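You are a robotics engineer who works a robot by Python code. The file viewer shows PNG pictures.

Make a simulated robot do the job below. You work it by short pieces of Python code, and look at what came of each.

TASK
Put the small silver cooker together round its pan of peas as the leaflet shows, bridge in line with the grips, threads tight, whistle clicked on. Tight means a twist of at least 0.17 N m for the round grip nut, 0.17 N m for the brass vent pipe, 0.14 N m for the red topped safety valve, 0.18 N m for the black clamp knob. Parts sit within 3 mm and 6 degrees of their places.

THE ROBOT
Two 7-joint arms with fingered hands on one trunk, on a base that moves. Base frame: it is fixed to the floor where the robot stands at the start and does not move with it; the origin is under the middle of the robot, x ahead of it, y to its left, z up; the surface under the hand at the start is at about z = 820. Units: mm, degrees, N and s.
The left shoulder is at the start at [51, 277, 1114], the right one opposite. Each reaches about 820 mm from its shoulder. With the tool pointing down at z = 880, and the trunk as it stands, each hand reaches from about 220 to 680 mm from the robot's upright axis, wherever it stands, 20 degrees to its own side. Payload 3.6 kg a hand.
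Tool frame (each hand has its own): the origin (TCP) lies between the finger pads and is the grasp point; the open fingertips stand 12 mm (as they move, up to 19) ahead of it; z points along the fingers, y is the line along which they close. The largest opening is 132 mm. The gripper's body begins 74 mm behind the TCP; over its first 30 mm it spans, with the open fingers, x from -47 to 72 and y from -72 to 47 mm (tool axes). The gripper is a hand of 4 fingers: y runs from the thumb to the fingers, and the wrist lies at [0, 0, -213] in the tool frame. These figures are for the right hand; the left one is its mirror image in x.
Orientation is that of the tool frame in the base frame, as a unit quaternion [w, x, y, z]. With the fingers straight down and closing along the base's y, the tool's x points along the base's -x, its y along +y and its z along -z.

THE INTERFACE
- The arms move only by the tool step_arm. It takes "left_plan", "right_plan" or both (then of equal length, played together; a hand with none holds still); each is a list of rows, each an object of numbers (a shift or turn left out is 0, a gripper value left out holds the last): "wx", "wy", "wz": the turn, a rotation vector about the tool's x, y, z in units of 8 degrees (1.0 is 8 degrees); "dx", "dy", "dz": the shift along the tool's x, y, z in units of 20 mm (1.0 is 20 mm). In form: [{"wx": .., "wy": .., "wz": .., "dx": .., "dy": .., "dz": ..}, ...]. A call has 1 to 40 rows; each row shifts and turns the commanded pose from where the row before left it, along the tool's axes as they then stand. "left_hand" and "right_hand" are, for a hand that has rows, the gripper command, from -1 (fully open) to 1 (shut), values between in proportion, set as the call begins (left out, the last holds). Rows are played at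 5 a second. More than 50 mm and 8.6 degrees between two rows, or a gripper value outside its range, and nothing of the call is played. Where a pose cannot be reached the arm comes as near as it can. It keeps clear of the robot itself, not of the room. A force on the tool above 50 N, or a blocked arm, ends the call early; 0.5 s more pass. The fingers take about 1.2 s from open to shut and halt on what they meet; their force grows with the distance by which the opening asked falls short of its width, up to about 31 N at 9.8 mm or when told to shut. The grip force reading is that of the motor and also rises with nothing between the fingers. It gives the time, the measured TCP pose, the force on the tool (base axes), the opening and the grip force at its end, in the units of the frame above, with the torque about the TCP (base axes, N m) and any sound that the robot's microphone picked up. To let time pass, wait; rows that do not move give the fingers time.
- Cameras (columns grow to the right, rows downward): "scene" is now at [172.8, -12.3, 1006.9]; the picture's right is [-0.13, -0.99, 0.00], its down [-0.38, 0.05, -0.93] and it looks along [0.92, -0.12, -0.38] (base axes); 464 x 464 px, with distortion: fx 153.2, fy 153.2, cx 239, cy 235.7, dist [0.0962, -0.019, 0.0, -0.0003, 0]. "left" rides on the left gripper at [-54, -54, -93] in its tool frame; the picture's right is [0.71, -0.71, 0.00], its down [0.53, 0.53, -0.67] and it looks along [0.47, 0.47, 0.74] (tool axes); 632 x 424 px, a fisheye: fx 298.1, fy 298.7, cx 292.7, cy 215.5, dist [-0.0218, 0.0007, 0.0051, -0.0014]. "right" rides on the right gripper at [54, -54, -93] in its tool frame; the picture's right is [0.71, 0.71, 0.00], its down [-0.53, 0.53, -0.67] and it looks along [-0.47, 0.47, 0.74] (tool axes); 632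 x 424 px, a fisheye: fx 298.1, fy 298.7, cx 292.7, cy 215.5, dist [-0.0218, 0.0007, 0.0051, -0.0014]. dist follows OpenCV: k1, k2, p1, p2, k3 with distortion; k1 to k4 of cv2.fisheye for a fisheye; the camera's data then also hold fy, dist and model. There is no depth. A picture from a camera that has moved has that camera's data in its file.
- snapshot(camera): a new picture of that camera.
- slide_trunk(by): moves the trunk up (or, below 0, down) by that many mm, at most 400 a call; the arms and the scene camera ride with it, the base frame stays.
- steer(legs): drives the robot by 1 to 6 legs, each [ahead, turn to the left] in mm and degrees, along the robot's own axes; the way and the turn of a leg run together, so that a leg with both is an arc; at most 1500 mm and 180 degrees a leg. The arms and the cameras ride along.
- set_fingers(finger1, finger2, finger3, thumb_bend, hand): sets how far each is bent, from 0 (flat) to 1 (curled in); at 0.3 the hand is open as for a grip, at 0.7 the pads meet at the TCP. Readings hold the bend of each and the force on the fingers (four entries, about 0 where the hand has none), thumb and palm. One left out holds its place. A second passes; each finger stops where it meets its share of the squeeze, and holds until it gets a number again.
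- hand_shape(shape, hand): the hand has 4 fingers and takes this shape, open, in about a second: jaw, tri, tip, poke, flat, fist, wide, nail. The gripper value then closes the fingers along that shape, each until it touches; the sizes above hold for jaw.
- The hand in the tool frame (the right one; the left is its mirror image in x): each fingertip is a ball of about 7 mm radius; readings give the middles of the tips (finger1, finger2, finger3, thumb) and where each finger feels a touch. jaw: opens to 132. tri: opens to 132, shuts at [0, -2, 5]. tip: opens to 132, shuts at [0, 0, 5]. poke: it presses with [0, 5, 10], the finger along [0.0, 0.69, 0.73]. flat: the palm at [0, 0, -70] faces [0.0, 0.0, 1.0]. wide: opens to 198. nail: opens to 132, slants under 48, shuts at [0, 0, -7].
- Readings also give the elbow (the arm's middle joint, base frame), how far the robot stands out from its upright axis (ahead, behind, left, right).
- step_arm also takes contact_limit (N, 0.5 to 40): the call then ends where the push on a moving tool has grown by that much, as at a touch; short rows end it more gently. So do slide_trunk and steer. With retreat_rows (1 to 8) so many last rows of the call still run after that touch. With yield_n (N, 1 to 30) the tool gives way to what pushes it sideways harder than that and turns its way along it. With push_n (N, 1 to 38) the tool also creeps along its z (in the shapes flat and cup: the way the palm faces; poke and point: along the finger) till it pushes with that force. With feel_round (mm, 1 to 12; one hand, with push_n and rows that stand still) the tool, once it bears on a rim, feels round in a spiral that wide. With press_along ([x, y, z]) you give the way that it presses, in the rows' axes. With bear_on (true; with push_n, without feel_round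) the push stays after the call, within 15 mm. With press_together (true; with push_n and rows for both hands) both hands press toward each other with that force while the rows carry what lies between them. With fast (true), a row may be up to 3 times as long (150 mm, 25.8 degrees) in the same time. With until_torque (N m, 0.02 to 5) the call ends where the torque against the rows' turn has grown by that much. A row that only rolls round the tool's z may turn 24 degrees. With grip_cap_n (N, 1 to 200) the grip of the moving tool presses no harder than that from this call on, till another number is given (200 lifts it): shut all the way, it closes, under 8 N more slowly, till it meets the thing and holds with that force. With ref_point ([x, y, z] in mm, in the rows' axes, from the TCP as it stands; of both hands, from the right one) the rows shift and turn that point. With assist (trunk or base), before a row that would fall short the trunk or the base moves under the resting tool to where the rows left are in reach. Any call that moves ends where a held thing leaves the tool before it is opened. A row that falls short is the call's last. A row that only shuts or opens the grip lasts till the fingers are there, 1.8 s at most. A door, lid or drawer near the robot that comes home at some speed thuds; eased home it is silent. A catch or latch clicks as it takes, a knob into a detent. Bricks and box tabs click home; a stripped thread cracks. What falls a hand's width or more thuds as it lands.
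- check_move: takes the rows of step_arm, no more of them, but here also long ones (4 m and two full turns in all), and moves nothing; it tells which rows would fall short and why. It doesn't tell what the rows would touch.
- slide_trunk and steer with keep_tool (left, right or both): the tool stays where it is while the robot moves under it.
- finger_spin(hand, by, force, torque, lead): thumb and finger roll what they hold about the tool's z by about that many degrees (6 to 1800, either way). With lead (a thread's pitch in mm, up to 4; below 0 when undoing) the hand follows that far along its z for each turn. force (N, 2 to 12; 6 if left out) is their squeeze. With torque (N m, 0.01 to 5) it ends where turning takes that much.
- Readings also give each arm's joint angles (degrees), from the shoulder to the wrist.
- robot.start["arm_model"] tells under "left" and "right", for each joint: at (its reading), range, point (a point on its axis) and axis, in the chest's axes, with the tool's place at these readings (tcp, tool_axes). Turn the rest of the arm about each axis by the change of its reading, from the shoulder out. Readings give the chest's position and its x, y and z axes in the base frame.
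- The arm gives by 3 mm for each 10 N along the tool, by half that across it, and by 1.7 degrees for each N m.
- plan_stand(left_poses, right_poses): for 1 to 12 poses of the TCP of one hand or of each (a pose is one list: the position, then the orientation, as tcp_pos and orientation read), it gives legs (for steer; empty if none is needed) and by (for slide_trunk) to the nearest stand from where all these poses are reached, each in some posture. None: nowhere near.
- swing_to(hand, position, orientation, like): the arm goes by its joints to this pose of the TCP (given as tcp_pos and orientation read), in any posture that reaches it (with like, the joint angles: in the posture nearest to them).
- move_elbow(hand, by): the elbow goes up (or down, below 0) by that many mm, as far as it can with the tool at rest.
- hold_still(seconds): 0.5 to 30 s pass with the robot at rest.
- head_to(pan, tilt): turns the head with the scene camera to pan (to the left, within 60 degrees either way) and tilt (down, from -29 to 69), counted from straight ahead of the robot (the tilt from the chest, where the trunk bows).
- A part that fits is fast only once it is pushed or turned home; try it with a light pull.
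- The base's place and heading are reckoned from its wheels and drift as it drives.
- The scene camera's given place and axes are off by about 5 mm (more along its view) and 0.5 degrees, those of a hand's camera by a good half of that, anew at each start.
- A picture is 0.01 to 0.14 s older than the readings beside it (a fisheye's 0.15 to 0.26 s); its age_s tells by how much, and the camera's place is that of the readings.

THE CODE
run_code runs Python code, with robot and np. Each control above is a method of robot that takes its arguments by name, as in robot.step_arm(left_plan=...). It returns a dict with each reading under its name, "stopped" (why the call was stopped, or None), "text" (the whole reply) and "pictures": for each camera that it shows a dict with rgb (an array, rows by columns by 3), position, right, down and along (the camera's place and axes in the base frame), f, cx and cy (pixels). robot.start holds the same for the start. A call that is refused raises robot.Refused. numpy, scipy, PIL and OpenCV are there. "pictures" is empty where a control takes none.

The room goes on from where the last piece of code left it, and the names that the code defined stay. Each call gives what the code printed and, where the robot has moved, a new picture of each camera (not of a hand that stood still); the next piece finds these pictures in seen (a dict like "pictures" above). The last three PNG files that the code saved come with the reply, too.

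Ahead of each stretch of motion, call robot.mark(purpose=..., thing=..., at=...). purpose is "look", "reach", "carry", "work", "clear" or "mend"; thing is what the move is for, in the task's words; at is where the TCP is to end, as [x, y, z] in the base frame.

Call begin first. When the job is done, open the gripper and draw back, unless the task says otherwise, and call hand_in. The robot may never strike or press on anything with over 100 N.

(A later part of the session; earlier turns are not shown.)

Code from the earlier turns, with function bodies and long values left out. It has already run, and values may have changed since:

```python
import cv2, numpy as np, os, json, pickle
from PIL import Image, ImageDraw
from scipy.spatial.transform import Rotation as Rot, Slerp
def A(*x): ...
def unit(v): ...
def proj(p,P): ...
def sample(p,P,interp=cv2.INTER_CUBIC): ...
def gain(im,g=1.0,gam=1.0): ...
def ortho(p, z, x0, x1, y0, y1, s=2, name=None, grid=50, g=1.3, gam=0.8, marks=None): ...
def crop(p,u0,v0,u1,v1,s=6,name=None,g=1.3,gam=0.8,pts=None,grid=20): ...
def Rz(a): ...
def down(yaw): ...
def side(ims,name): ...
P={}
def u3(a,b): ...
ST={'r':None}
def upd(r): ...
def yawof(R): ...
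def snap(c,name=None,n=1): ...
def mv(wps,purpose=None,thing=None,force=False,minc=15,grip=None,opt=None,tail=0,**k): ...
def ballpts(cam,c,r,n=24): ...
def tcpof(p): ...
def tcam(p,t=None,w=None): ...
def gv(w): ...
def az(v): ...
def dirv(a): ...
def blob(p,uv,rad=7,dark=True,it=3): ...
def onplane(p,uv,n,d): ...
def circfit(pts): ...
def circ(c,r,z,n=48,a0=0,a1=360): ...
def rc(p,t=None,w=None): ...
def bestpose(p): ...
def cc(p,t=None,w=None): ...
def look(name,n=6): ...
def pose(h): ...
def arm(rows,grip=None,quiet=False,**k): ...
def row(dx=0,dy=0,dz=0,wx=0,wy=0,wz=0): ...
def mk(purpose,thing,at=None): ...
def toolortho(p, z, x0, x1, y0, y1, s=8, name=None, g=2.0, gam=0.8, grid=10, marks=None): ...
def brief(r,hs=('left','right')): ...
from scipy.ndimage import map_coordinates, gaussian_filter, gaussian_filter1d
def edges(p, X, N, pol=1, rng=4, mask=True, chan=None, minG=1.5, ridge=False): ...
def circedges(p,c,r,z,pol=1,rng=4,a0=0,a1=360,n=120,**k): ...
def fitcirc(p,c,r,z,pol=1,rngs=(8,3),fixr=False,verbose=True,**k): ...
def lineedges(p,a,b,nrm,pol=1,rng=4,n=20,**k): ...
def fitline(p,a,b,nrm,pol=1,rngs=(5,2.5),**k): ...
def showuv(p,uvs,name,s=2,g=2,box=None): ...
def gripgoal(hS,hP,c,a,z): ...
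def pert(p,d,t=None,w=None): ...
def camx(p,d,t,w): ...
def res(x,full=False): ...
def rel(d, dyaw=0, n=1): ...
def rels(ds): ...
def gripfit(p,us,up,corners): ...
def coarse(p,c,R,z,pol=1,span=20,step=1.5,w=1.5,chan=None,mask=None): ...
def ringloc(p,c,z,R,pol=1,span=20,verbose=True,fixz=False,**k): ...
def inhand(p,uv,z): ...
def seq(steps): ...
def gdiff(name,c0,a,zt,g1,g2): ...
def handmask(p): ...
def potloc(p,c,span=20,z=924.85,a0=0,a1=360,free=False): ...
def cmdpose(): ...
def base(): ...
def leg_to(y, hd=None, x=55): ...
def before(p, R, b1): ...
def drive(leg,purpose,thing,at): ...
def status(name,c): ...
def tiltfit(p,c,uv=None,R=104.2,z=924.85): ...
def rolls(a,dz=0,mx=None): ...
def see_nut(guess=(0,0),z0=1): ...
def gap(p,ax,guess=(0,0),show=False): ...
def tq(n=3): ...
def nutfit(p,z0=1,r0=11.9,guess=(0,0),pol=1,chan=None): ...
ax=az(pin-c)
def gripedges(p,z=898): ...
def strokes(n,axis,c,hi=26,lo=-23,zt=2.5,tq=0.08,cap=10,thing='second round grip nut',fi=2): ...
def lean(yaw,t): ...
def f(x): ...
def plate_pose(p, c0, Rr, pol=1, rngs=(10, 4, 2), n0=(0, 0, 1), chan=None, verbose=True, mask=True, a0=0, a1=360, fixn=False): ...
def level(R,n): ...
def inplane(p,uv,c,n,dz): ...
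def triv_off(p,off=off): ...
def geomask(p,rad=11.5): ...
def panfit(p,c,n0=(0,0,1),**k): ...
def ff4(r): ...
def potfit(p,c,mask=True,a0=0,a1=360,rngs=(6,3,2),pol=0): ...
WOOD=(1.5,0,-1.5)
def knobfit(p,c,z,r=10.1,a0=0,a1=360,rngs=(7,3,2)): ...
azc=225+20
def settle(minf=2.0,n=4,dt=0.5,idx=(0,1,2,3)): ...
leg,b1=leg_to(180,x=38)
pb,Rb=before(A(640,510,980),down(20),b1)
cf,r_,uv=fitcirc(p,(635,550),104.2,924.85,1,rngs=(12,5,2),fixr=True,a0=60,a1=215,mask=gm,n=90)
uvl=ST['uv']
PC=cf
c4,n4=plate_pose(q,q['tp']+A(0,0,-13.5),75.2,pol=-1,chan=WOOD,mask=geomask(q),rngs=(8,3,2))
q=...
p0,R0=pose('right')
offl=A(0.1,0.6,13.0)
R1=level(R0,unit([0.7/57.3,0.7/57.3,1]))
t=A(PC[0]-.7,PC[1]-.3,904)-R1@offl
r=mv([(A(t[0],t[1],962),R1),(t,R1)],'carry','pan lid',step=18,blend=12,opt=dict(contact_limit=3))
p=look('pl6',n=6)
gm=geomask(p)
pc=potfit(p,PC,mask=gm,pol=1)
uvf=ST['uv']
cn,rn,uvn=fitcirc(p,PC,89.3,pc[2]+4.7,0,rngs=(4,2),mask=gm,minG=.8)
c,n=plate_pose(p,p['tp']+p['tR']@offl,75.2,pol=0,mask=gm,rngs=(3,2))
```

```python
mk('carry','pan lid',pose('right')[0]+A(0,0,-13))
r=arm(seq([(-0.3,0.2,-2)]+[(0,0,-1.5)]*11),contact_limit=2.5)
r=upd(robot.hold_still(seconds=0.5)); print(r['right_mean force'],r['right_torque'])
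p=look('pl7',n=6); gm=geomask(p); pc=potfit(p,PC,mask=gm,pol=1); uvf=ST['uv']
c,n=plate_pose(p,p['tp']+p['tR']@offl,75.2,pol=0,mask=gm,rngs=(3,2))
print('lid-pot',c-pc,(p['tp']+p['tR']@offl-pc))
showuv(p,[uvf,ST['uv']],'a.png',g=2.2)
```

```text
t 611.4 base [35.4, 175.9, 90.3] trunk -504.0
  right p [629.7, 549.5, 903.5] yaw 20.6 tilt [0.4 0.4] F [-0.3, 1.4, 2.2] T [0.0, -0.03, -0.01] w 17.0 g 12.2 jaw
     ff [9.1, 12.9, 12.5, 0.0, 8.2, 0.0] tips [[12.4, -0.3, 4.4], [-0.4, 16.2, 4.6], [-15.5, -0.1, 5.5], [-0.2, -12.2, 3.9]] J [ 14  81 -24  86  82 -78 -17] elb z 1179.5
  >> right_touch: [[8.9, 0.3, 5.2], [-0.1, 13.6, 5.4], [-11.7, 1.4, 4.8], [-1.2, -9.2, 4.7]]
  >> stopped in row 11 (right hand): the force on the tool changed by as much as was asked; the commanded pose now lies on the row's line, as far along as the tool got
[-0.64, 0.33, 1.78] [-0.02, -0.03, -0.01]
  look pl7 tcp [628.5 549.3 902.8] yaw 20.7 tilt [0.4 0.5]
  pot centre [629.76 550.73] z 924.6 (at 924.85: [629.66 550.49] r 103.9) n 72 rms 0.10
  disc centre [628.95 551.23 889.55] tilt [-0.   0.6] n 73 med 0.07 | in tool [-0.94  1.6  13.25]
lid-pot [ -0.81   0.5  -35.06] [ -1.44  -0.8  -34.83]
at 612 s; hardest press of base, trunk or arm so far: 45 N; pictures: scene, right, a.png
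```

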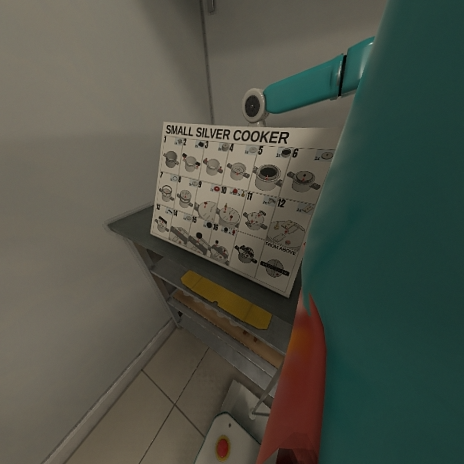

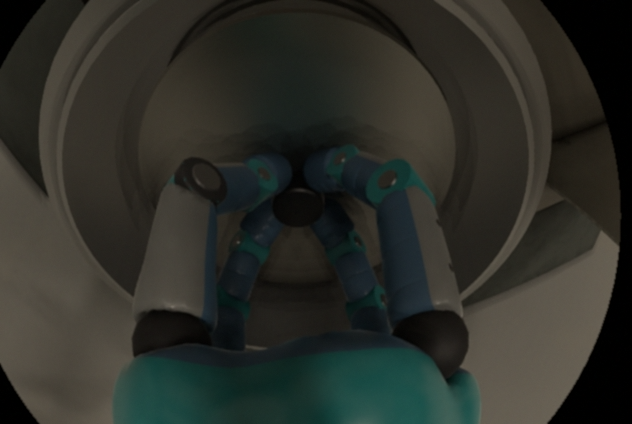

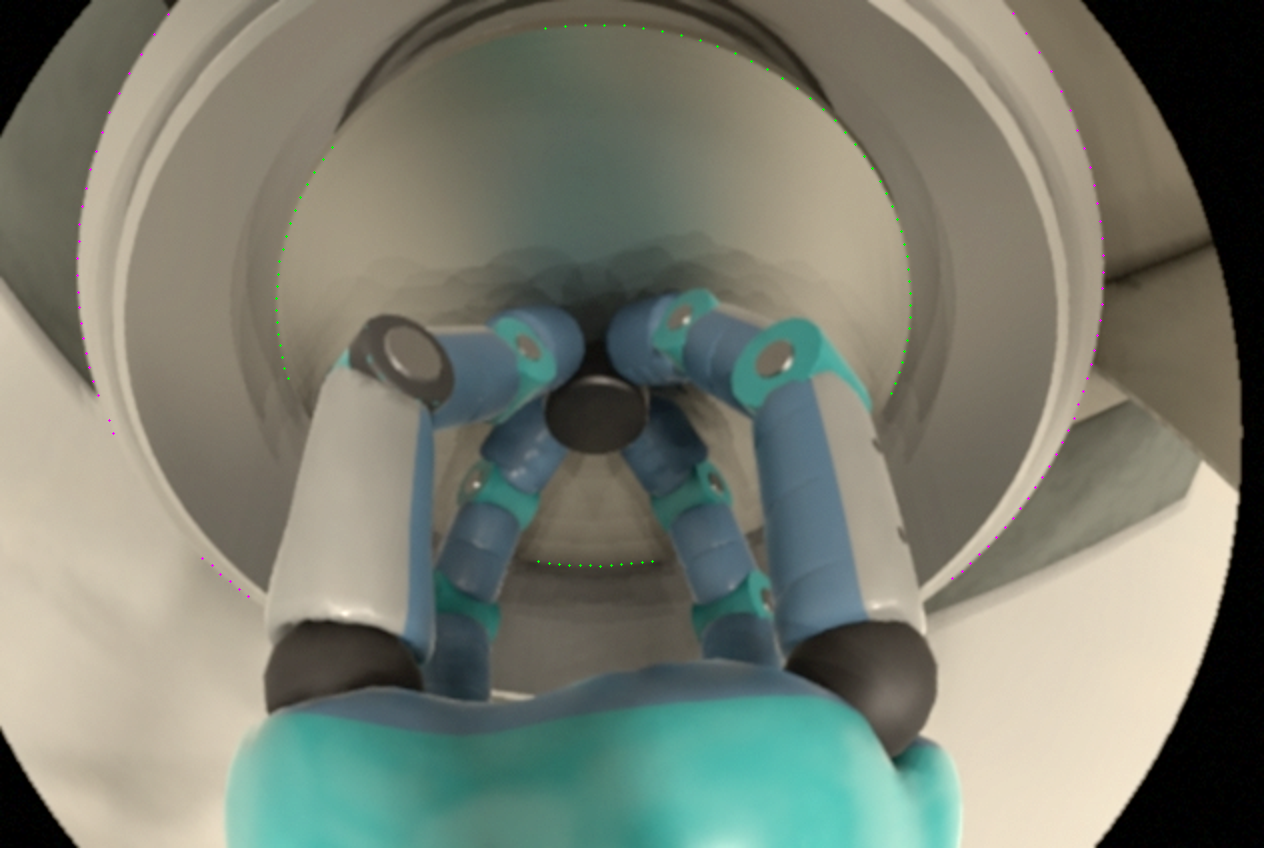

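```python
mk('clear','pan lid')
r=arm([row(),row()],grip=gv(44),quiet=True)
if ff4(r).max()>0.6: r=upd(robot.hold_still(seconds=0.6))
print(ff4(r),r['right_width'])
p0,R0=pose('right')
r=mv([(A(p0[0],p0[1],950),None),(A(660,505,990),down(20))],'clear','pan lid',step=30,blend=25)
p=look('pot9',n=6); gm=geomask(p); pc=potfit(p,PC,mask=gm); uvf=ST['uv']
c,n=plate_pose(p,pc+A(0,0,-35),75.2,pol=0,mask=gm,rngs=(3,2)); print('lid-pot',c-pc)
showuv(p,[uvf,ST['uv']],'a.png',g=2)
```

```text
[0.  0.1 0.1 0.1] 43.4
clear: shelf 158 leaflet arm 56 hand 73 | elbow z 1184..1269 end [ 624.  226. 1269.] J [ -1.  99. -13.  91.  99. -76. -22.] err 0.0
t 615.1 base [35.4, 175.9, 90.3] trunk -504.0
  right p [658.2, 505.8, 991.3] yaw 20.0 tilt [ 0.3 -0.2] F [0.2, 0.9, -0.7] T [-0.02, 0.04, 0.01] w 44.6 g 0.0 jaw
     ff [0.1, 0.0, 0.0, 0.0, 0.0, 0.0] tips [[28.1, -0.4, 5.3], [-0.4, 29.3, 4.6], [-29.4, 0.4, 4.9], [-0.1, -28.9, 5.6]] J [ -2 100 -12  92  99 -76 -21] elb z 1272.7
  look pot9 tcp [657.5 505.6 990.5] yaw 20.2 tilt [ 0.3 -0.1]
  pot centre [629.34 549.49] z 925.2 (at 924.85: [629.35 549.71] r 104.4) n 108 rms 0.14
  disc centre [628.31 550.41 889.42] tilt [ 0.  -0.1] n 80 med 0.09 | in tool [ 12.44  52.48 100.81]
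lid-pot [ -1.03   0.93 -35.74]
at 615 s; hardest press of base, trunk or arm so far: 45 N; pictures: scene, right, a.png
```

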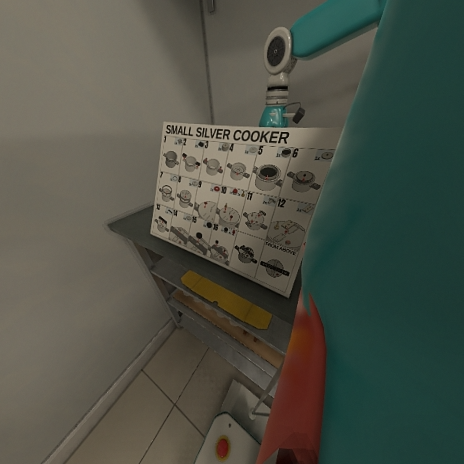

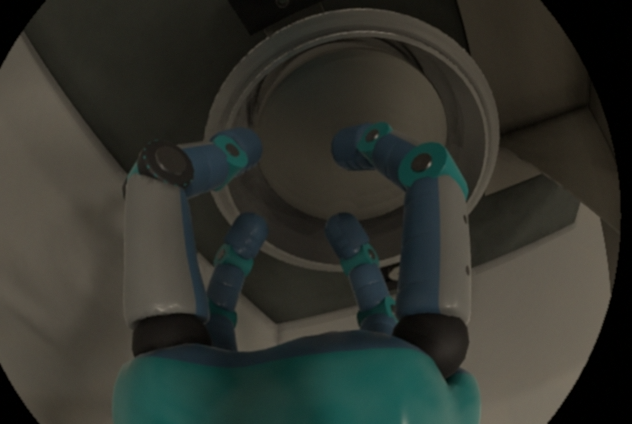

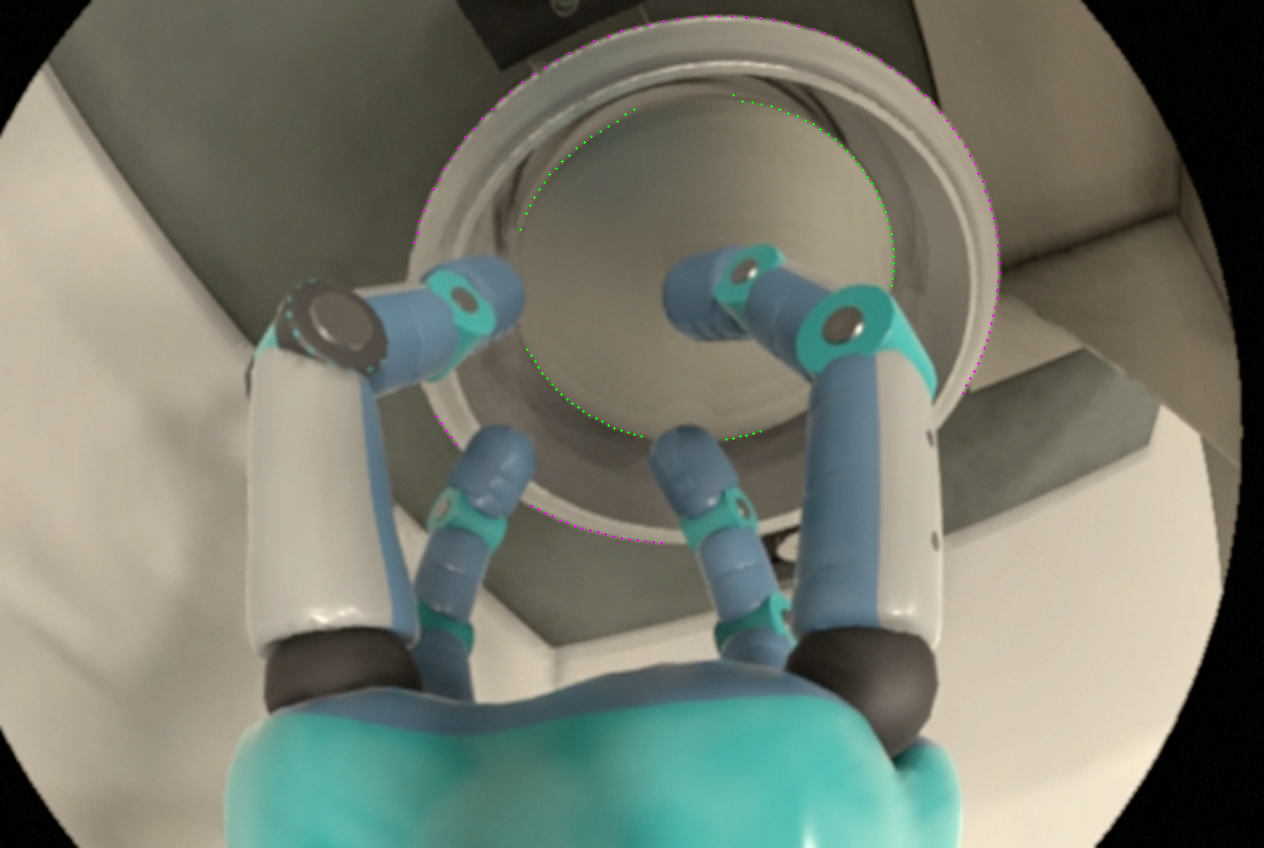

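```python
import matplotlib; matplotlib.use('Agg'); import matplotlib.pyplot as plt
def radprof(p,c,z,azs,r0=84,r1=108):
    g=p['rgb'].astype(float).mean(2); rr=np.arange(r0,r1,.1); out=[]
    for a in azs:
        X=np.c_[c[0]+rr*np.cos(np.radians(a)),c[1]+rr*np.sin(np.radians(a)),np.full(len(rr),z)]; uv=proj(p,X); out.append(map_coordinates(g,[uv[:,1],uv[:,0]],order=1))
    return rr,np.mean(out,0)
fig,ax=plt.subplots(3,2,figsize=(14,10))
for i,(k,c0) in enumerate((('pl6',(630,551)),('pot9',(629.3,549.5)),('pot7',(639.4,560.8)))):
    q=cc(P[k]); pc_=potfit(q,c0,mask=geomask(q) if k!='pot7' else True,pol=0 if k!='pl6' else 1); cam=q['position']; a0=az(cam[:2]-pc_[:2])
    print(k,'cam R %.1f h %.1f az %.0f'%(np.hypot(*(cam[:2]-pc_[:2])),cam[2]-pc_[2],a0))
    for da in ((0,30,60,-60,-90) if k!='pl6' else (60,-60,80,-80)):
        rr,v=radprof(q,pc_,pc_[2],np.arange(a0+da-4,a0+da+4.1,1)); ax[i,0].plot(rr,v,label=str(da))
    ax[i,0].legend(); ax[i,0].grid(); ax[i,0].set_title(k)
    u0=proj(q,pc_+104*dirv(a0+(-65 if k=='pl6' else 0))).astype(int); ax[i,1].imshow(gain(q['rgb'],2.2,.8)[max(0,u0[1]-20):u0[1]+50,max(0,u0[0]-70):u0[0]+50])
plt.tight_layout(); plt.savefig('a.png',dpi=90); plt.close()
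```

```text
Traceback (most recent call last):
  File "code171", line 1, in <module>
    import matplotlib; matplotlib.use('Agg'); import matplotlib.pyplot as plt
    ^^^^^^^^^^^^^^^^^
ModuleNotFoundError: No module named 'matplotlib'
at 615 s; hardest press of base, trunk or arm so far: 45 N; pictures: none, as the robot has not moved
```

```python
def unwrap(p,c,z,a0,a1,r0=80,r1=110,s=10,g=2.2,w=600,grid=5):
    rr=r1-(np.arange(int((r1-r0)*s))+.5)/s; aa=np.radians(np.linspace(a0,a1,w)); Rr,Aa=np.meshgrid(rr,aa,indexing='ij')
    im=gain(sample(p,np.stack([c[0]+Rr*np.cos(Aa),c[1]+Rr*np.sin(Aa),np.full_like(Rr,z)],-1)),g,.8); I=Image.fromarray(im); D=ImageDraw.Draw(I,'RGBA')
    for r in np.arange(np.ceil(r0/grid)*grid,r1,grid):
        v=(r1-r)*s; D.line([0,v,w,v],fill=(0,255,255,70)); D.text((2,v-11),str(int(r)),fill=(255,255,0))
    for a in np.arange(np.ceil(a0/30)*30,a1,30): D.text(((a-a0)/(a1-a0)*w,0),str(int(a)),fill=(255,255,0))
    return I
def stack(ims,name):
    W=max(i.width for i in ims); H=sum(i.height for i in ims); O=Image.new('RGB',(W,H)); y=0
    for i in ims: O.paste(i,(0,y)); y+=i.height
    O.save(name)
ims=[]
for k,c0 in (('pl6',(630,551)),('pot9',(629.3,549.5)),('pot7',(639.4,560.8))):
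    q=cc(P[k]); pc_=potfit(q,c0,mask=geomask(q) if k!='pot7' else True,pol=0 if k!='pl6' else 1); cam=q['position']; a0=az(cam[:2]-pc_[:2])%360
    print(k,'cam R %.1f h %.1f az %.0f'%(np.hypot(*(cam[:2]-pc_[:2])),cam[2]-pc_[2],a0))
    ims.append(unwrap(q,pc_,pc_[2],a0-180,a0+180,w=1300))
stack(ims,'a.png')
```

```text
pot centre [630.28 550.98] z 923.3 (at 924.85: [629.74 549.66] r 102.3) n 80 rms 0.09
pl6 cam R 79.9 h 87.1 az 247
  pot centre [629.34 549.49] z 925.2 (at 924.85: [629.35 549.71] r 104.4) n 108 rms 0.14
pot9 cam R 115.3 h 160.3 az 268
  pot centre [639.76 560.62] z 926.4 (at 924.85: [639.81 561.74] r 105.1) n 106 rms 0.21
pot7 cam R 125.4 h 173.3 az 268
at 615 s; hardest press of base, trunk or arm so far: 45 N; pictures: a.png
```

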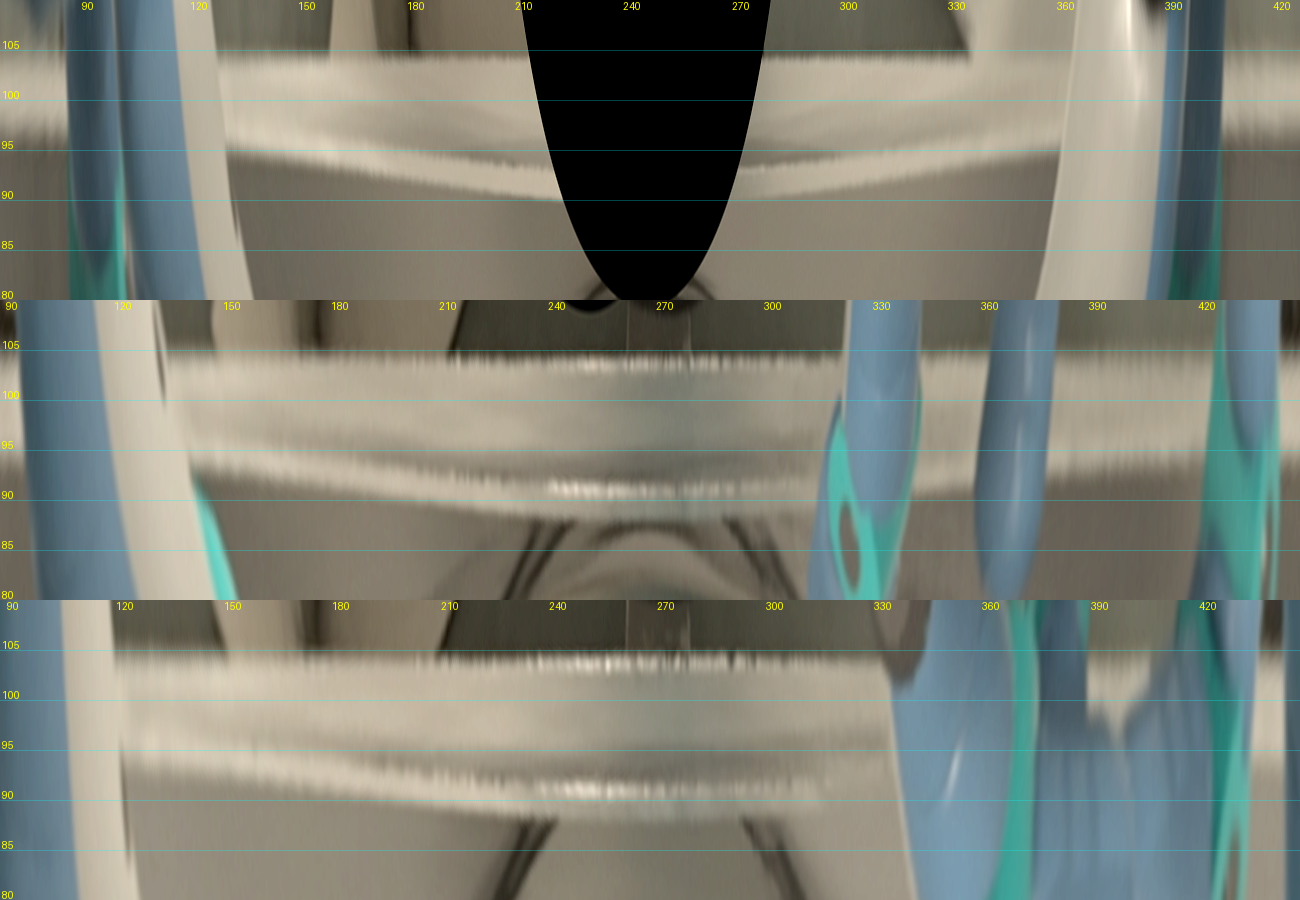

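```python
r=drive([-800.,-0.8],'reach','gasket ring',[677,-306,845])
r=upd(robot.hand_shape(shape='wide',hand='right')); brief(r,'right')
r=upd(robot.hold_still(seconds=0.5)); brief(r,'right')
p=look('g0'); s=snap('scene','s10',6)
crop(p,0,0,632,424,2,'a.png',g=1.4,grid=0)
crop(s,220,90,320,230,7,'b.png',g=1.2,grid=0)
```

```text
t 619.3 base [23.5, -620.4, 89.3] trunk -504.0
  right p [657.8, -305.1, 990.9] yaw 19.2 tilt [ 0.4 -0.1] F [0.1, -0.5, 1.0] T [0.01, 0.02, 0.02] w 44.6 g 0.1 jaw
     ff [0.0, 0.1, 0.0, 0.0, 0.1, 0.1] tips [[28.1, -0.4, 5.3], [-0.4, 29.3, 4.6], [-29.4, 0.4, 4.9], [-0.1, -28.9, 5.6]] J [ -2 100 -12  91  99 -76 -21] elb z 1275.6
t 620.2 base [23.4, -620.0, 89.2] trunk -504.0
  right p [657.9, -305.1, 990.9] yaw 19.2 tilt [ 0.4 -0.1] F [-0.1, 0.5, -0.6] T [0.0, -0.01, -0.01] w 191.4 g 0.1 wide
     ff [0.0, 0.0, 0.1, 0.1, 0.0, 0.1] tips [[102.4, -0.3, -15.4], [-0.1, 100.9, -13.7], [-101.2, -0.3, -13.7], [-0.1, -101.2, -14.1]] J [ -2 100 -12  91  99 -76 -21] elb z 1275.6
t 620.8 base [23.4, -620.0, 89.2] trunk -504.0
  right p [658.0, -305.0, 990.9] yaw 19.2 tilt [ 0.4 -0.1] F [0.2, -0.8, -0.9] T [-0.03, -0.01, -0.01] w 195.3 g 0.1 wide
     ff [0.0, 0.1, 0.0, 0.0, 0.0, 0.0] tips [[103.2, 0.0, -18.2], [-0.6, 103.2, -16.8], [-102.1, 0.7, -15.6], [-0.3, -104.9, -17.9]] J [ -2 100 -12  91  99 -76 -21] elb z 1275.6
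  >> left_mean force: [0.15, -0.57, -0.16]
  >> right_mean force: [0.24, 0.34, -0.05]
  look g0 tcp [ 657.2 -304.6  990.7] yaw 19.2 tilt [ 0.4 -0.1]
at 621 s; hardest press of base, trunk or arm so far: 45 N; pictures: scene, right, left, a.png, b.png
```

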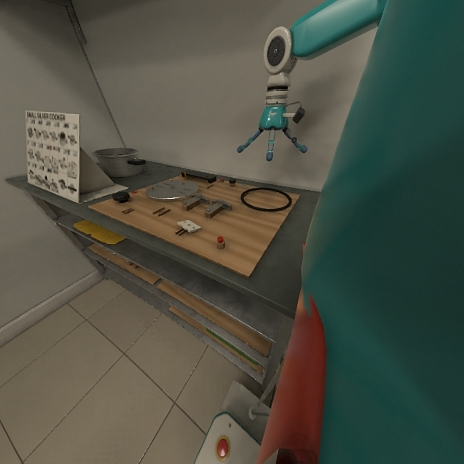

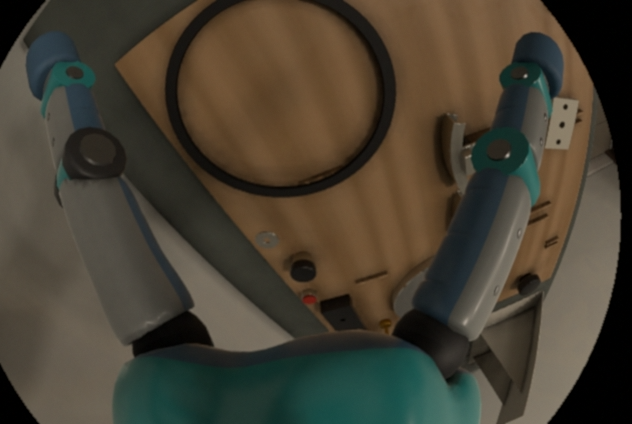

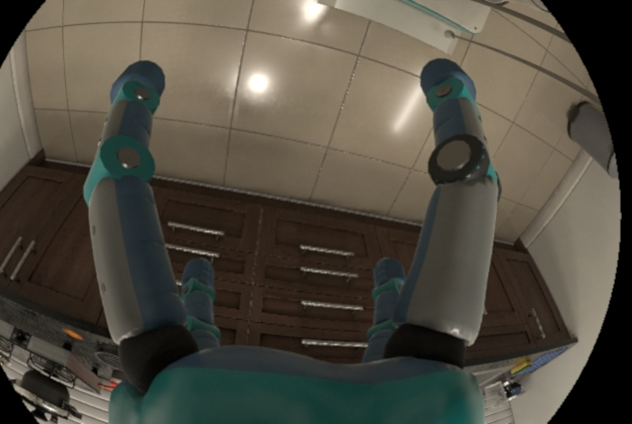

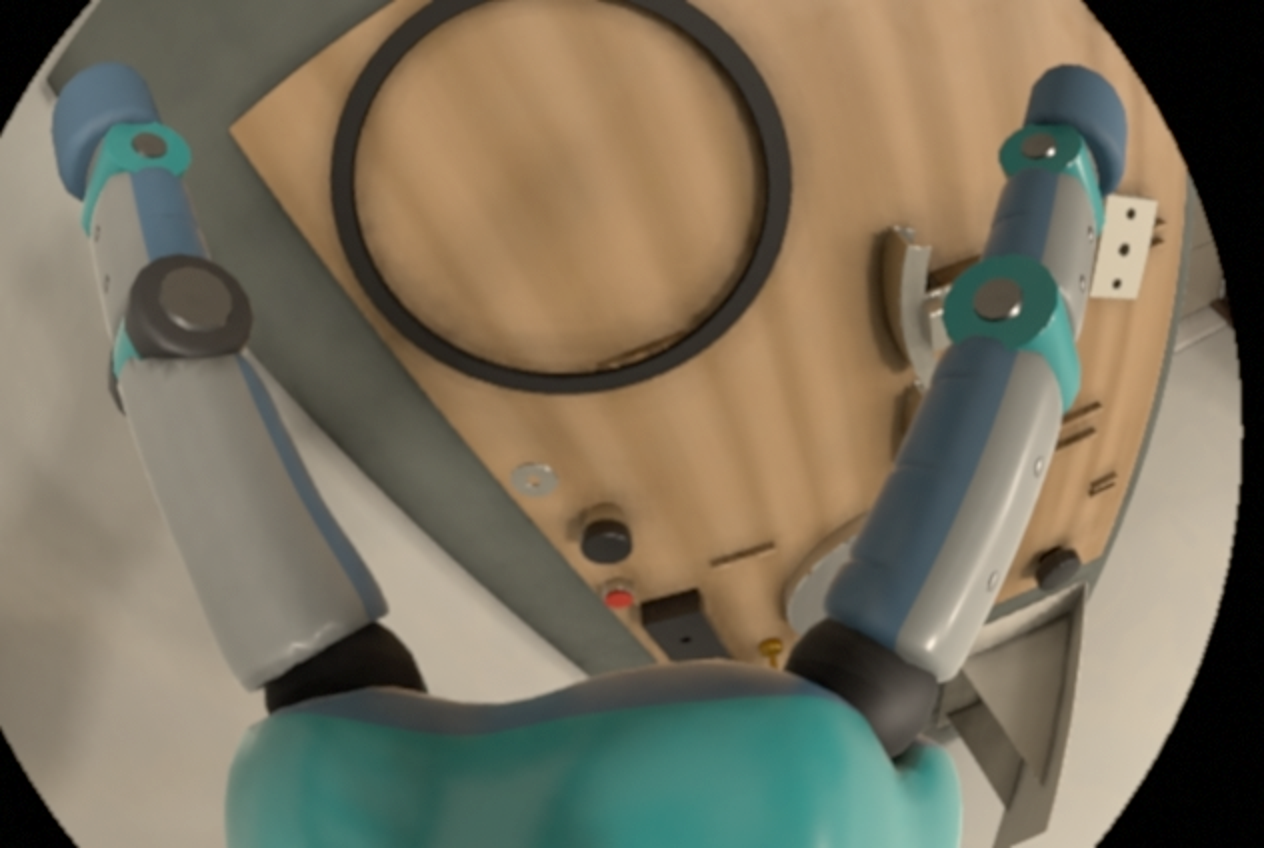

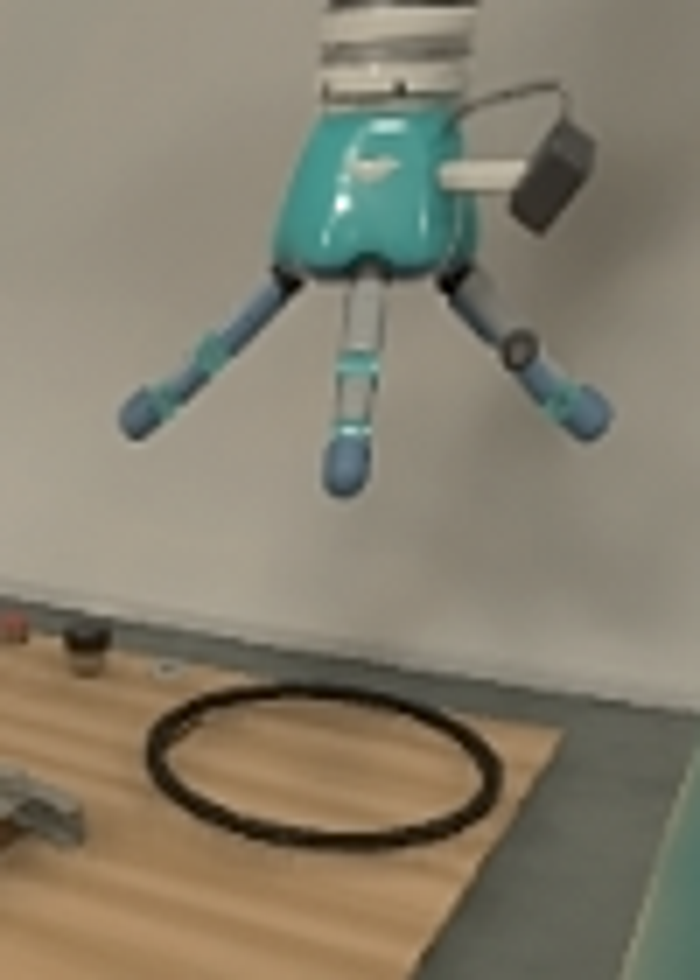

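```python
p=cc(P['g0'])
c=coarse(p,(677,-306),104,839,-1,25,mask=np.zeros((424,632),bool)); print(c)
co,no=plate_pose(p,(c[0],c[1],839),104,pol=-1,mask=False,rngs=(6,3,2)); uvo=ST['uv']
ci,ni=plate_pose(p,co,93,pol=1,mask=False,rngs=(6,3,2)); uvi=ST['uv']
for z in (835,838,841):
    fitcirc(p,co,104,z,-1,rngs=(4,2),mask=False); fitcirc(p,co,93,z,1,rngs=(4,2),mask=False)
a0=az(p['position'][:2]-co[:2])%360
ims=[unwrap(p,co,co[2],a0-180,a0+180,r0=75,r1=115,s=7,w=1300,g=1.8)]
q=cc(P['pn1']); c1,_,_=fitcirc(q,(685,-302),104,838,-1,rngs=(8,3),mask=geomask(q),a0=150,a1=340)
ims.append(unwrap(q,c1,838,a0-180,a0+180,r0=75,r1=115,s=7,w=1300,g=1.8))
stack(ims,'a.png')
side([crop(cc(P['t14']),0,180,170,320,4,g=1.8,grid=0),crop(cc(P['n2d']),0,200,100,340,4,g=1.8,grid=0)],'b.png')
ortho(cc(P['b2']),835,550,830,-450,-150,3,'c.png',g=1.6)
```

```text
[ 676.  -299.5]
  disc centre [ 675.73 -301.73  838.6 ] tilt [-0.2 -2. ] n 118 med 0.05 | in tool [-17.59  -2.94 152.16]
  disc centre [ 680.26 -303.19  827.71] tilt [ 0.8 -6.3] n 123 med 0.15 | in tool [-21.33  -5.77 163.08]
  circle [ 676.76 -298.66] r 105.81 z 835 n 99 inl 95 med 0.30
  circle [ 674.86 -300.42] r 93.84 z 835 n 76 inl 66 med 0.17
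  circle [ 676.14 -299.58] r 104.55 z 838 n 99 inl 95 med 0.30
  circle [ 675.96 -300.12] r 91.07 z 838 n 92 inl 75 med 0.28
  circle [ 675.51 -300.5 ] r 103.28 z 841 n 99 inl 95 med 0.30
  circle [ 675.34 -301.  ] r 89.94 z 841 n 90 inl 73 med 0.29
  circle [ 685.36 -302.18] r 102.34 z 838 n 43 inl 43 med 0.08
at 621 s; hardest press of base, trunk or arm so far: 45 N; pictures: a.png, b.png, c.png
```

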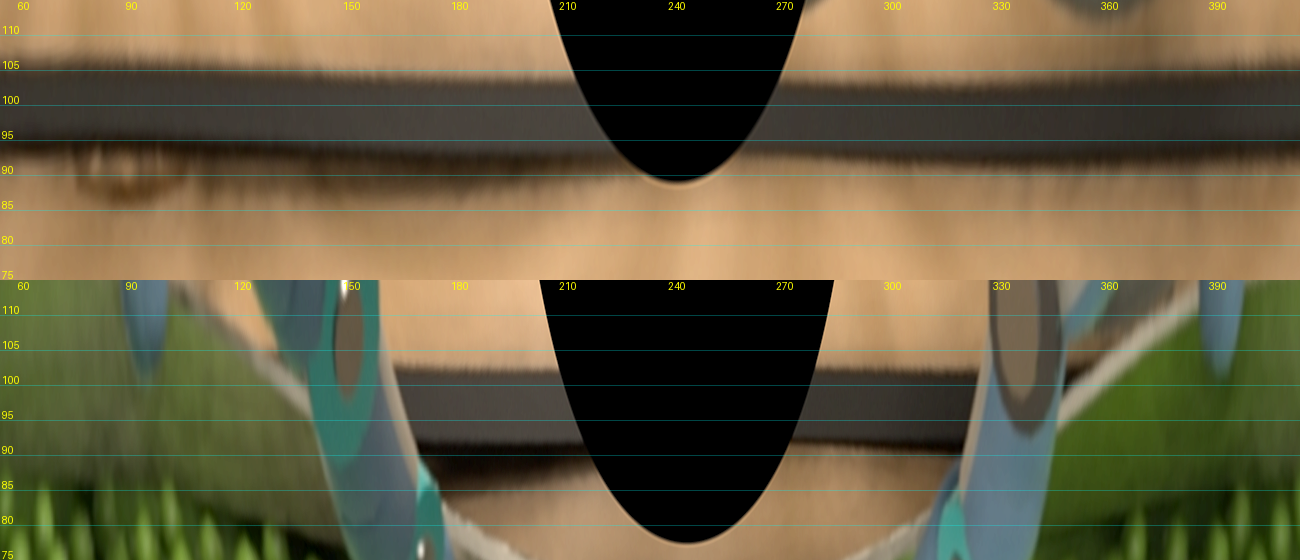

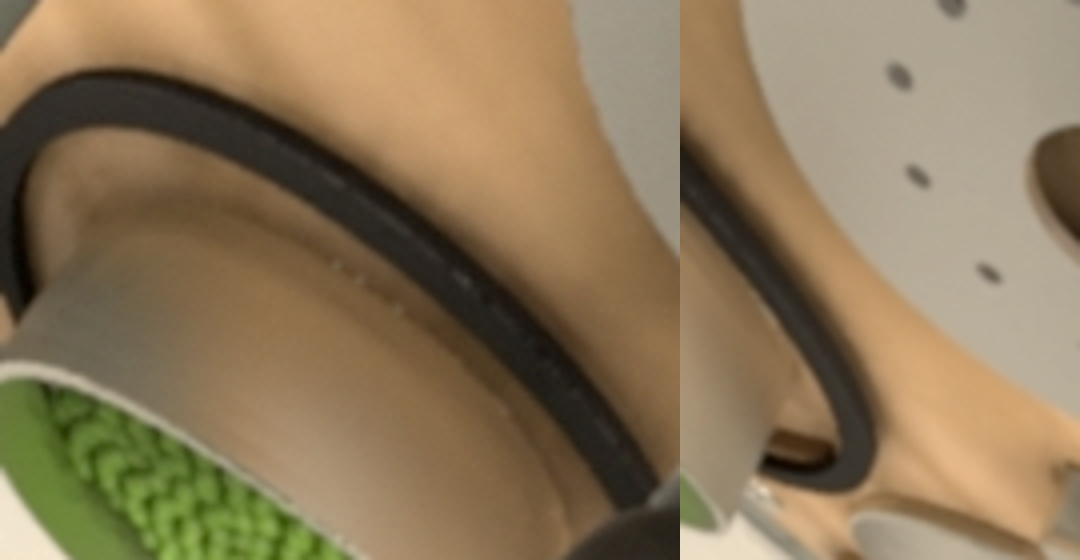

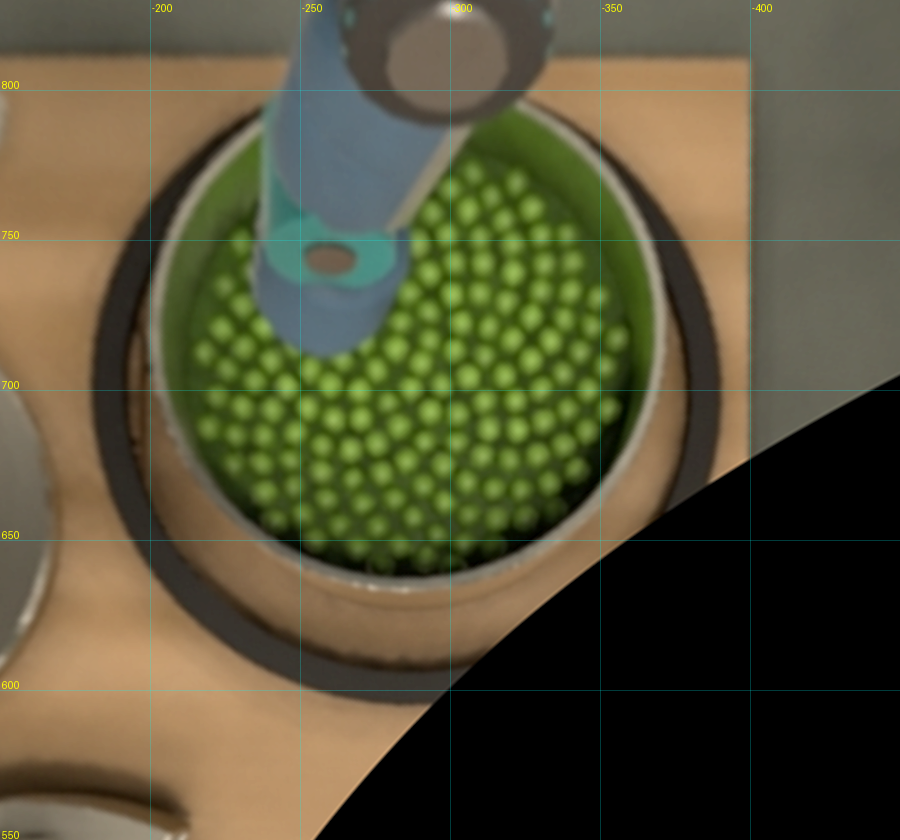

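```python
def gw(w): return float(np.clip(1-2*w/198,-1,1))
ng=unit([-0.3/57.3,-2.0/57.3,1]); Rg=Rot.from_rotvec(np.cross([0,0,1.],ng)).as_matrix()@down(20)
cg=A(675.8,-301.3,838.5)
r=mv([(cg+ng*75,Rg),(cg+ng*24,Rg)],'reach','gasket ring',grip=gw(152),step=30)
p=look('g1'); gm=geomask(p)
co,no=plate_pose(p,cg,104,pol=-1,mask=gm,rngs=(8,3,2),n0=ng); uvo=ST['uv']
showuv(p,[uvo],'a.png',g=1.6)
a0=az(p['position'][:2]-co[:2])%360
unwrap(p,co,co[2],a0-180,a0+180,r0=75,r1=115,s=7,w=1300,g=1.8).save('b.png')
```

```text
clear: shelf 165 leaflet arm 552 hand 540 | elbow z 1176..1262 end [ 616. -574. 1177.] J [  3.  82. -22.  81.  85. -68. -26.] err 0.0
t 622.5 base [23.4, -620.0, 89.2] trunk -504.0
  right p [674.0, -299.7, 861.0] yaw 19.7 tilt [0.4 1.8] F [-0.4, 0.2, 1.0] T [0.0, -0.01, 0.02] w 163.4 g 0.0 wide
     ff [0.0, 0.1, 0.1, 0.0, 0.1, 0.1] tips [[95.6, -0.2, -10.5], [0.1, 95.6, -9.0], [-95.3, 0.0, -9.7], [-0.1, -82.4, -1.0]] J [  4  82 -22  81  84 -68 -26] elb z 1173.9
  look g1 tcp [ 673.3 -299.9  861.2] yaw 19.7 tilt [0.4 1.8]
  disc centre [ 675.35 -301.26  839.55] tilt [-0.1 -2.4] n 45 med 0.05 | in tool [-1.06 -2.51 21.57]
at 623 s; hardest press of base, trunk or arm so far: 45 N; pictures: scene, right, a.png, b.png
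```

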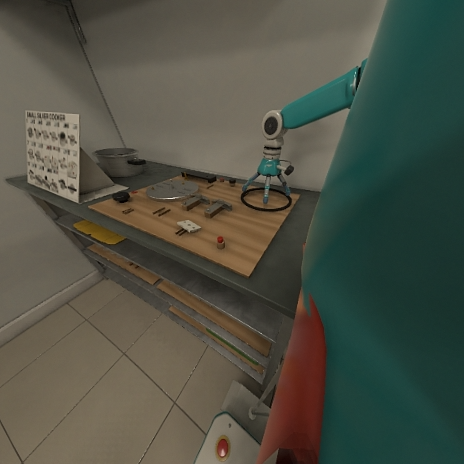

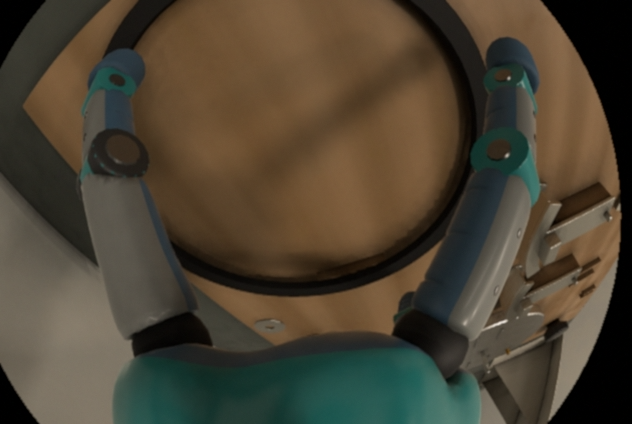

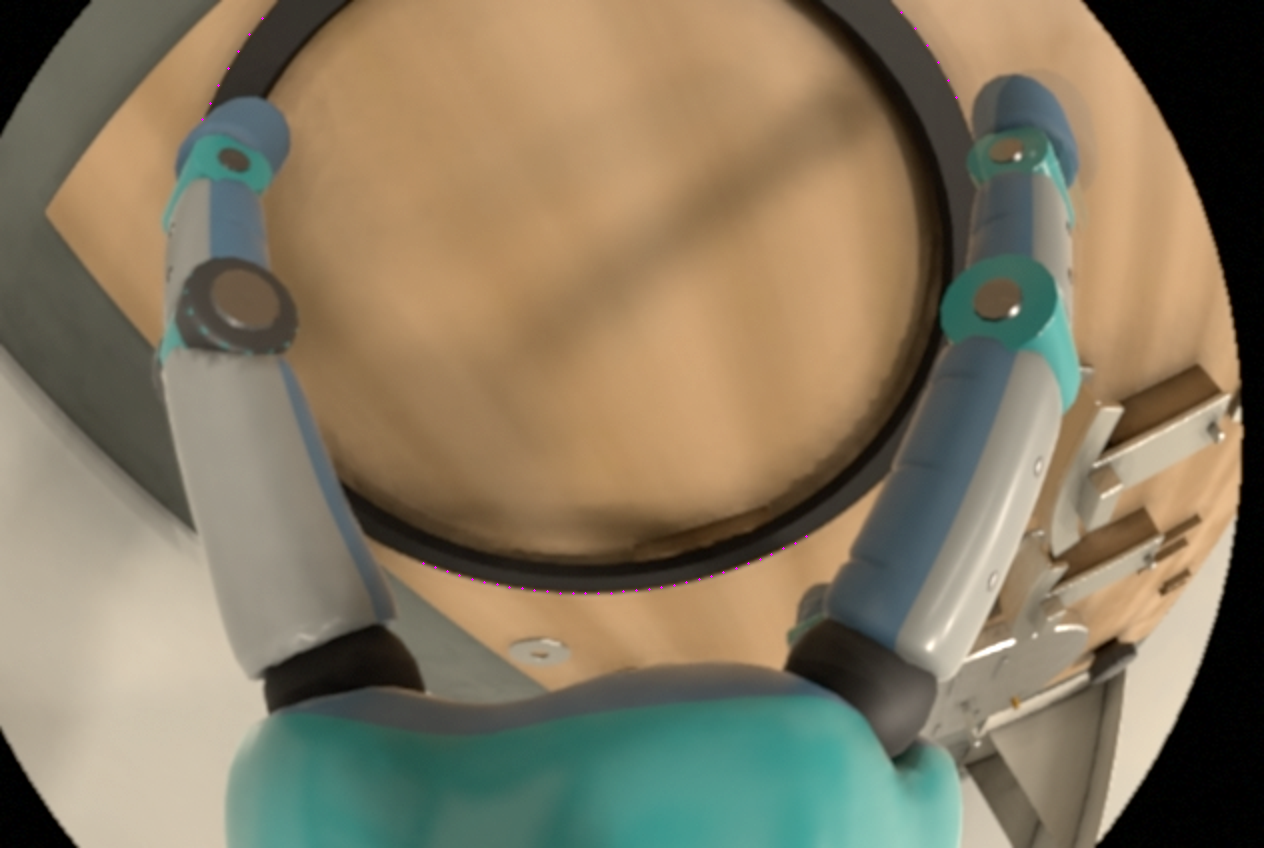

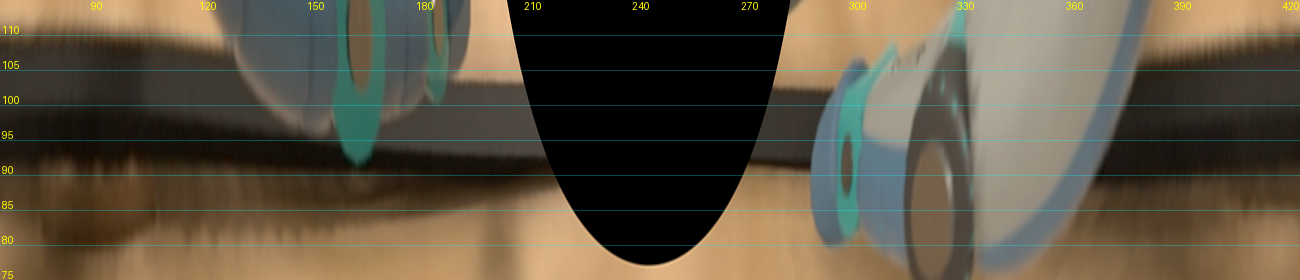

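```python
for i in range(3):
    r=upd(robot.hold_still(seconds=0.7)); print(r['time_s'],r['right_width'],r['right_fingertips'],r['right_bend'])
p=look('g2'); crop(p,0,0,632,424,2,'a.png',g=1.6,grid=0)
```

```text
623.4 149.2 [[81.6, 0.3, -0.5], [0.1, 81.8, 0.3], [-82.5, 0.2, 0.3], [0.5, -82.0, 0.5]] [0.21, 0.21, 0.21, 0.12]
624.1 149.3 [[82.8, -0.4, -1.2], [0.1, 81.8, 0.3], [-83.2, 0.4, 0.3], [-0.1, -83.3, -0.9]] [0.2, 0.21, 0.2, 0.14]
624.8 149.3 [[82.8, -0.4, -1.2], [0.1, 81.8, 0.3], [-83.2, 0.4, 0.3], [-0.1, -83.3, -0.9]] [0.2, 0.21, 0.2, 0.14]
  look g2 tcp [ 673.4 -300.3  861.4] yaw 19.7 tilt [0.5 1.8]
at 625 s; hardest press of base, trunk or arm so far: 45 N; pictures: scene, right, a.png
```

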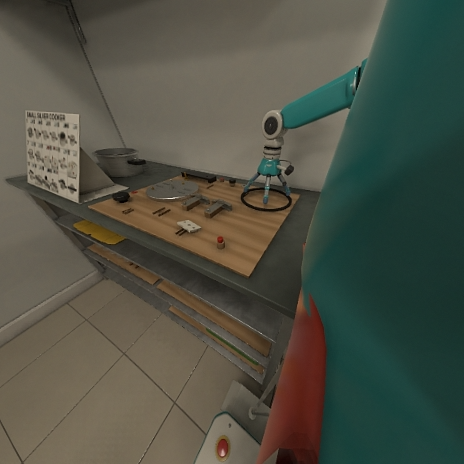

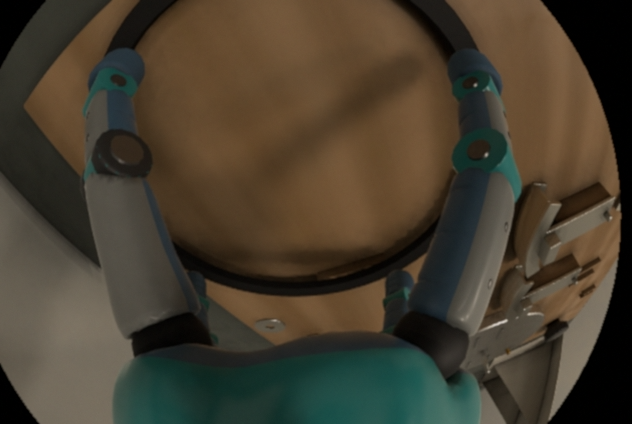

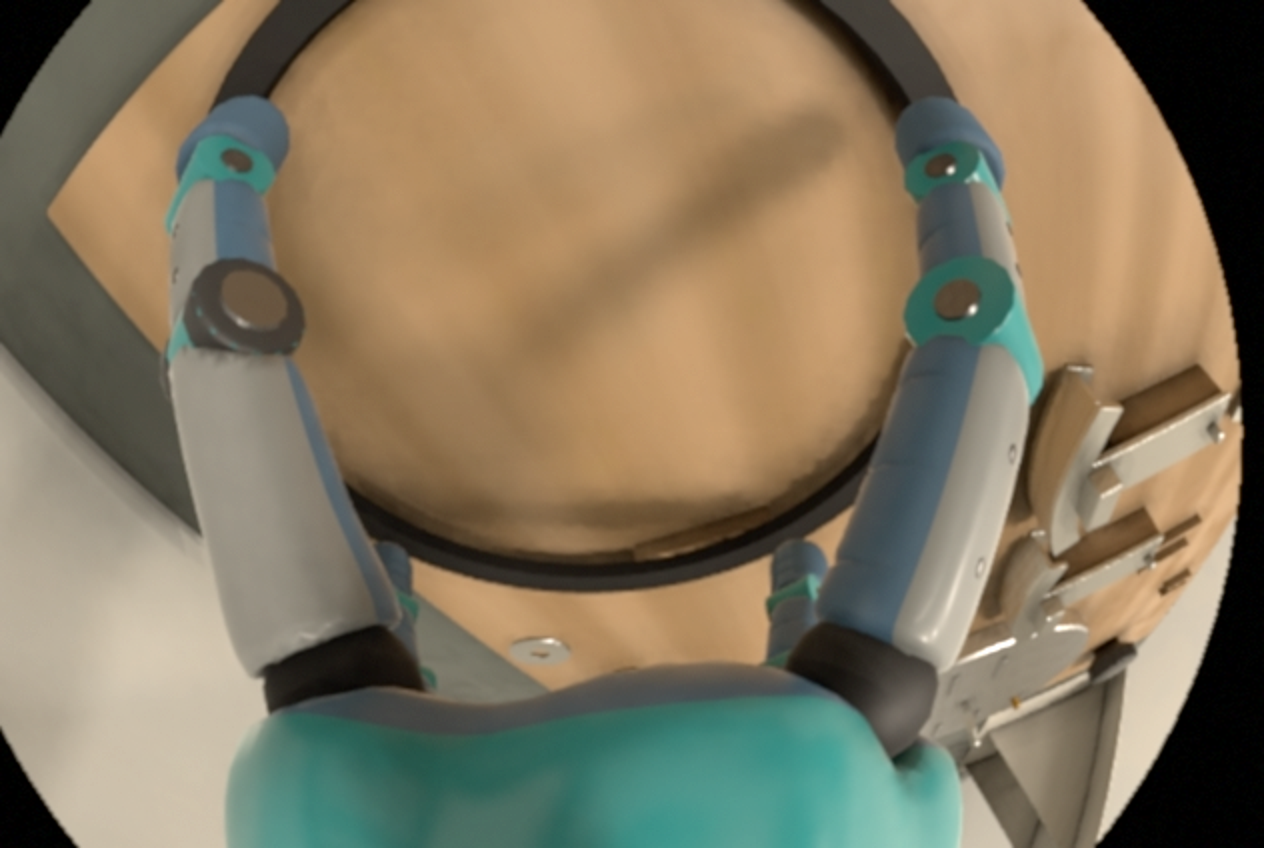

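```python
p0,R0=pose('right')
R1=R0@Rz(-7); t=p0+R0@A(-1.7,-1.6,19.0)
r=mv([(p0+R0@A(-1.7,-1.6,9),R1),(t,R1)],'reach','gasket ring',step=5,astep=4,blend=3,opt=dict(contact_limit=2.5))
p=look('g3'); gm=geomask(p)
co,no=plate_pose(p,cg,104,pol=-1,mask=gm,rngs=(8,3,2),n0=ng); uvo=ST['uv']; print('normal in tool',p['tR'].T@no*57.3)
showuv(p,[uvo],'a.png',g=1.6)
```

```text
clear: shelf 226 leaflet arm 557 hand 564 | elbow z 1161..1172 end [ 612. -569. 1161.] J [  5.  79. -24.  78.  83. -67. -34.] err 0.0
t 626.2 base [23.4, -620.0, 89.2] trunk -504.0
  right p [677.9, -302.6, 844.6] yaw 26.7 tilt [0.3 1.7] F [0.4, 0.4, -0.1] T [0.02, 0.0, 0.03] w 149.3 g 0.1 wide
     ff [0.0, 0.0, 0.0, 0.1, 0.1, 0.1] tips [[82.8, -0.4, -1.2], [0.1, 81.8, 0.3], [-83.2, 0.4, 0.3], [-0.1, -83.3, -0.9]] J [  4  80 -23  78  83 -67 -34] elb z 1161.6
  look g3 tcp [ 678.  -302.5  843.6] yaw 26.7 tilt [0.2 1.7]
  disc centre [ 675.99 -301.69  838.74] tilt [-0.2 -2.5] n 39 med 0.05 | in tool [1.48 1.5  4.92]
normal in tool [  0.27  -0.68 -57.3 ]
at 626 s; hardest press of base, trunk or arm so far: 45 N; pictures: scene, right, a.png
```

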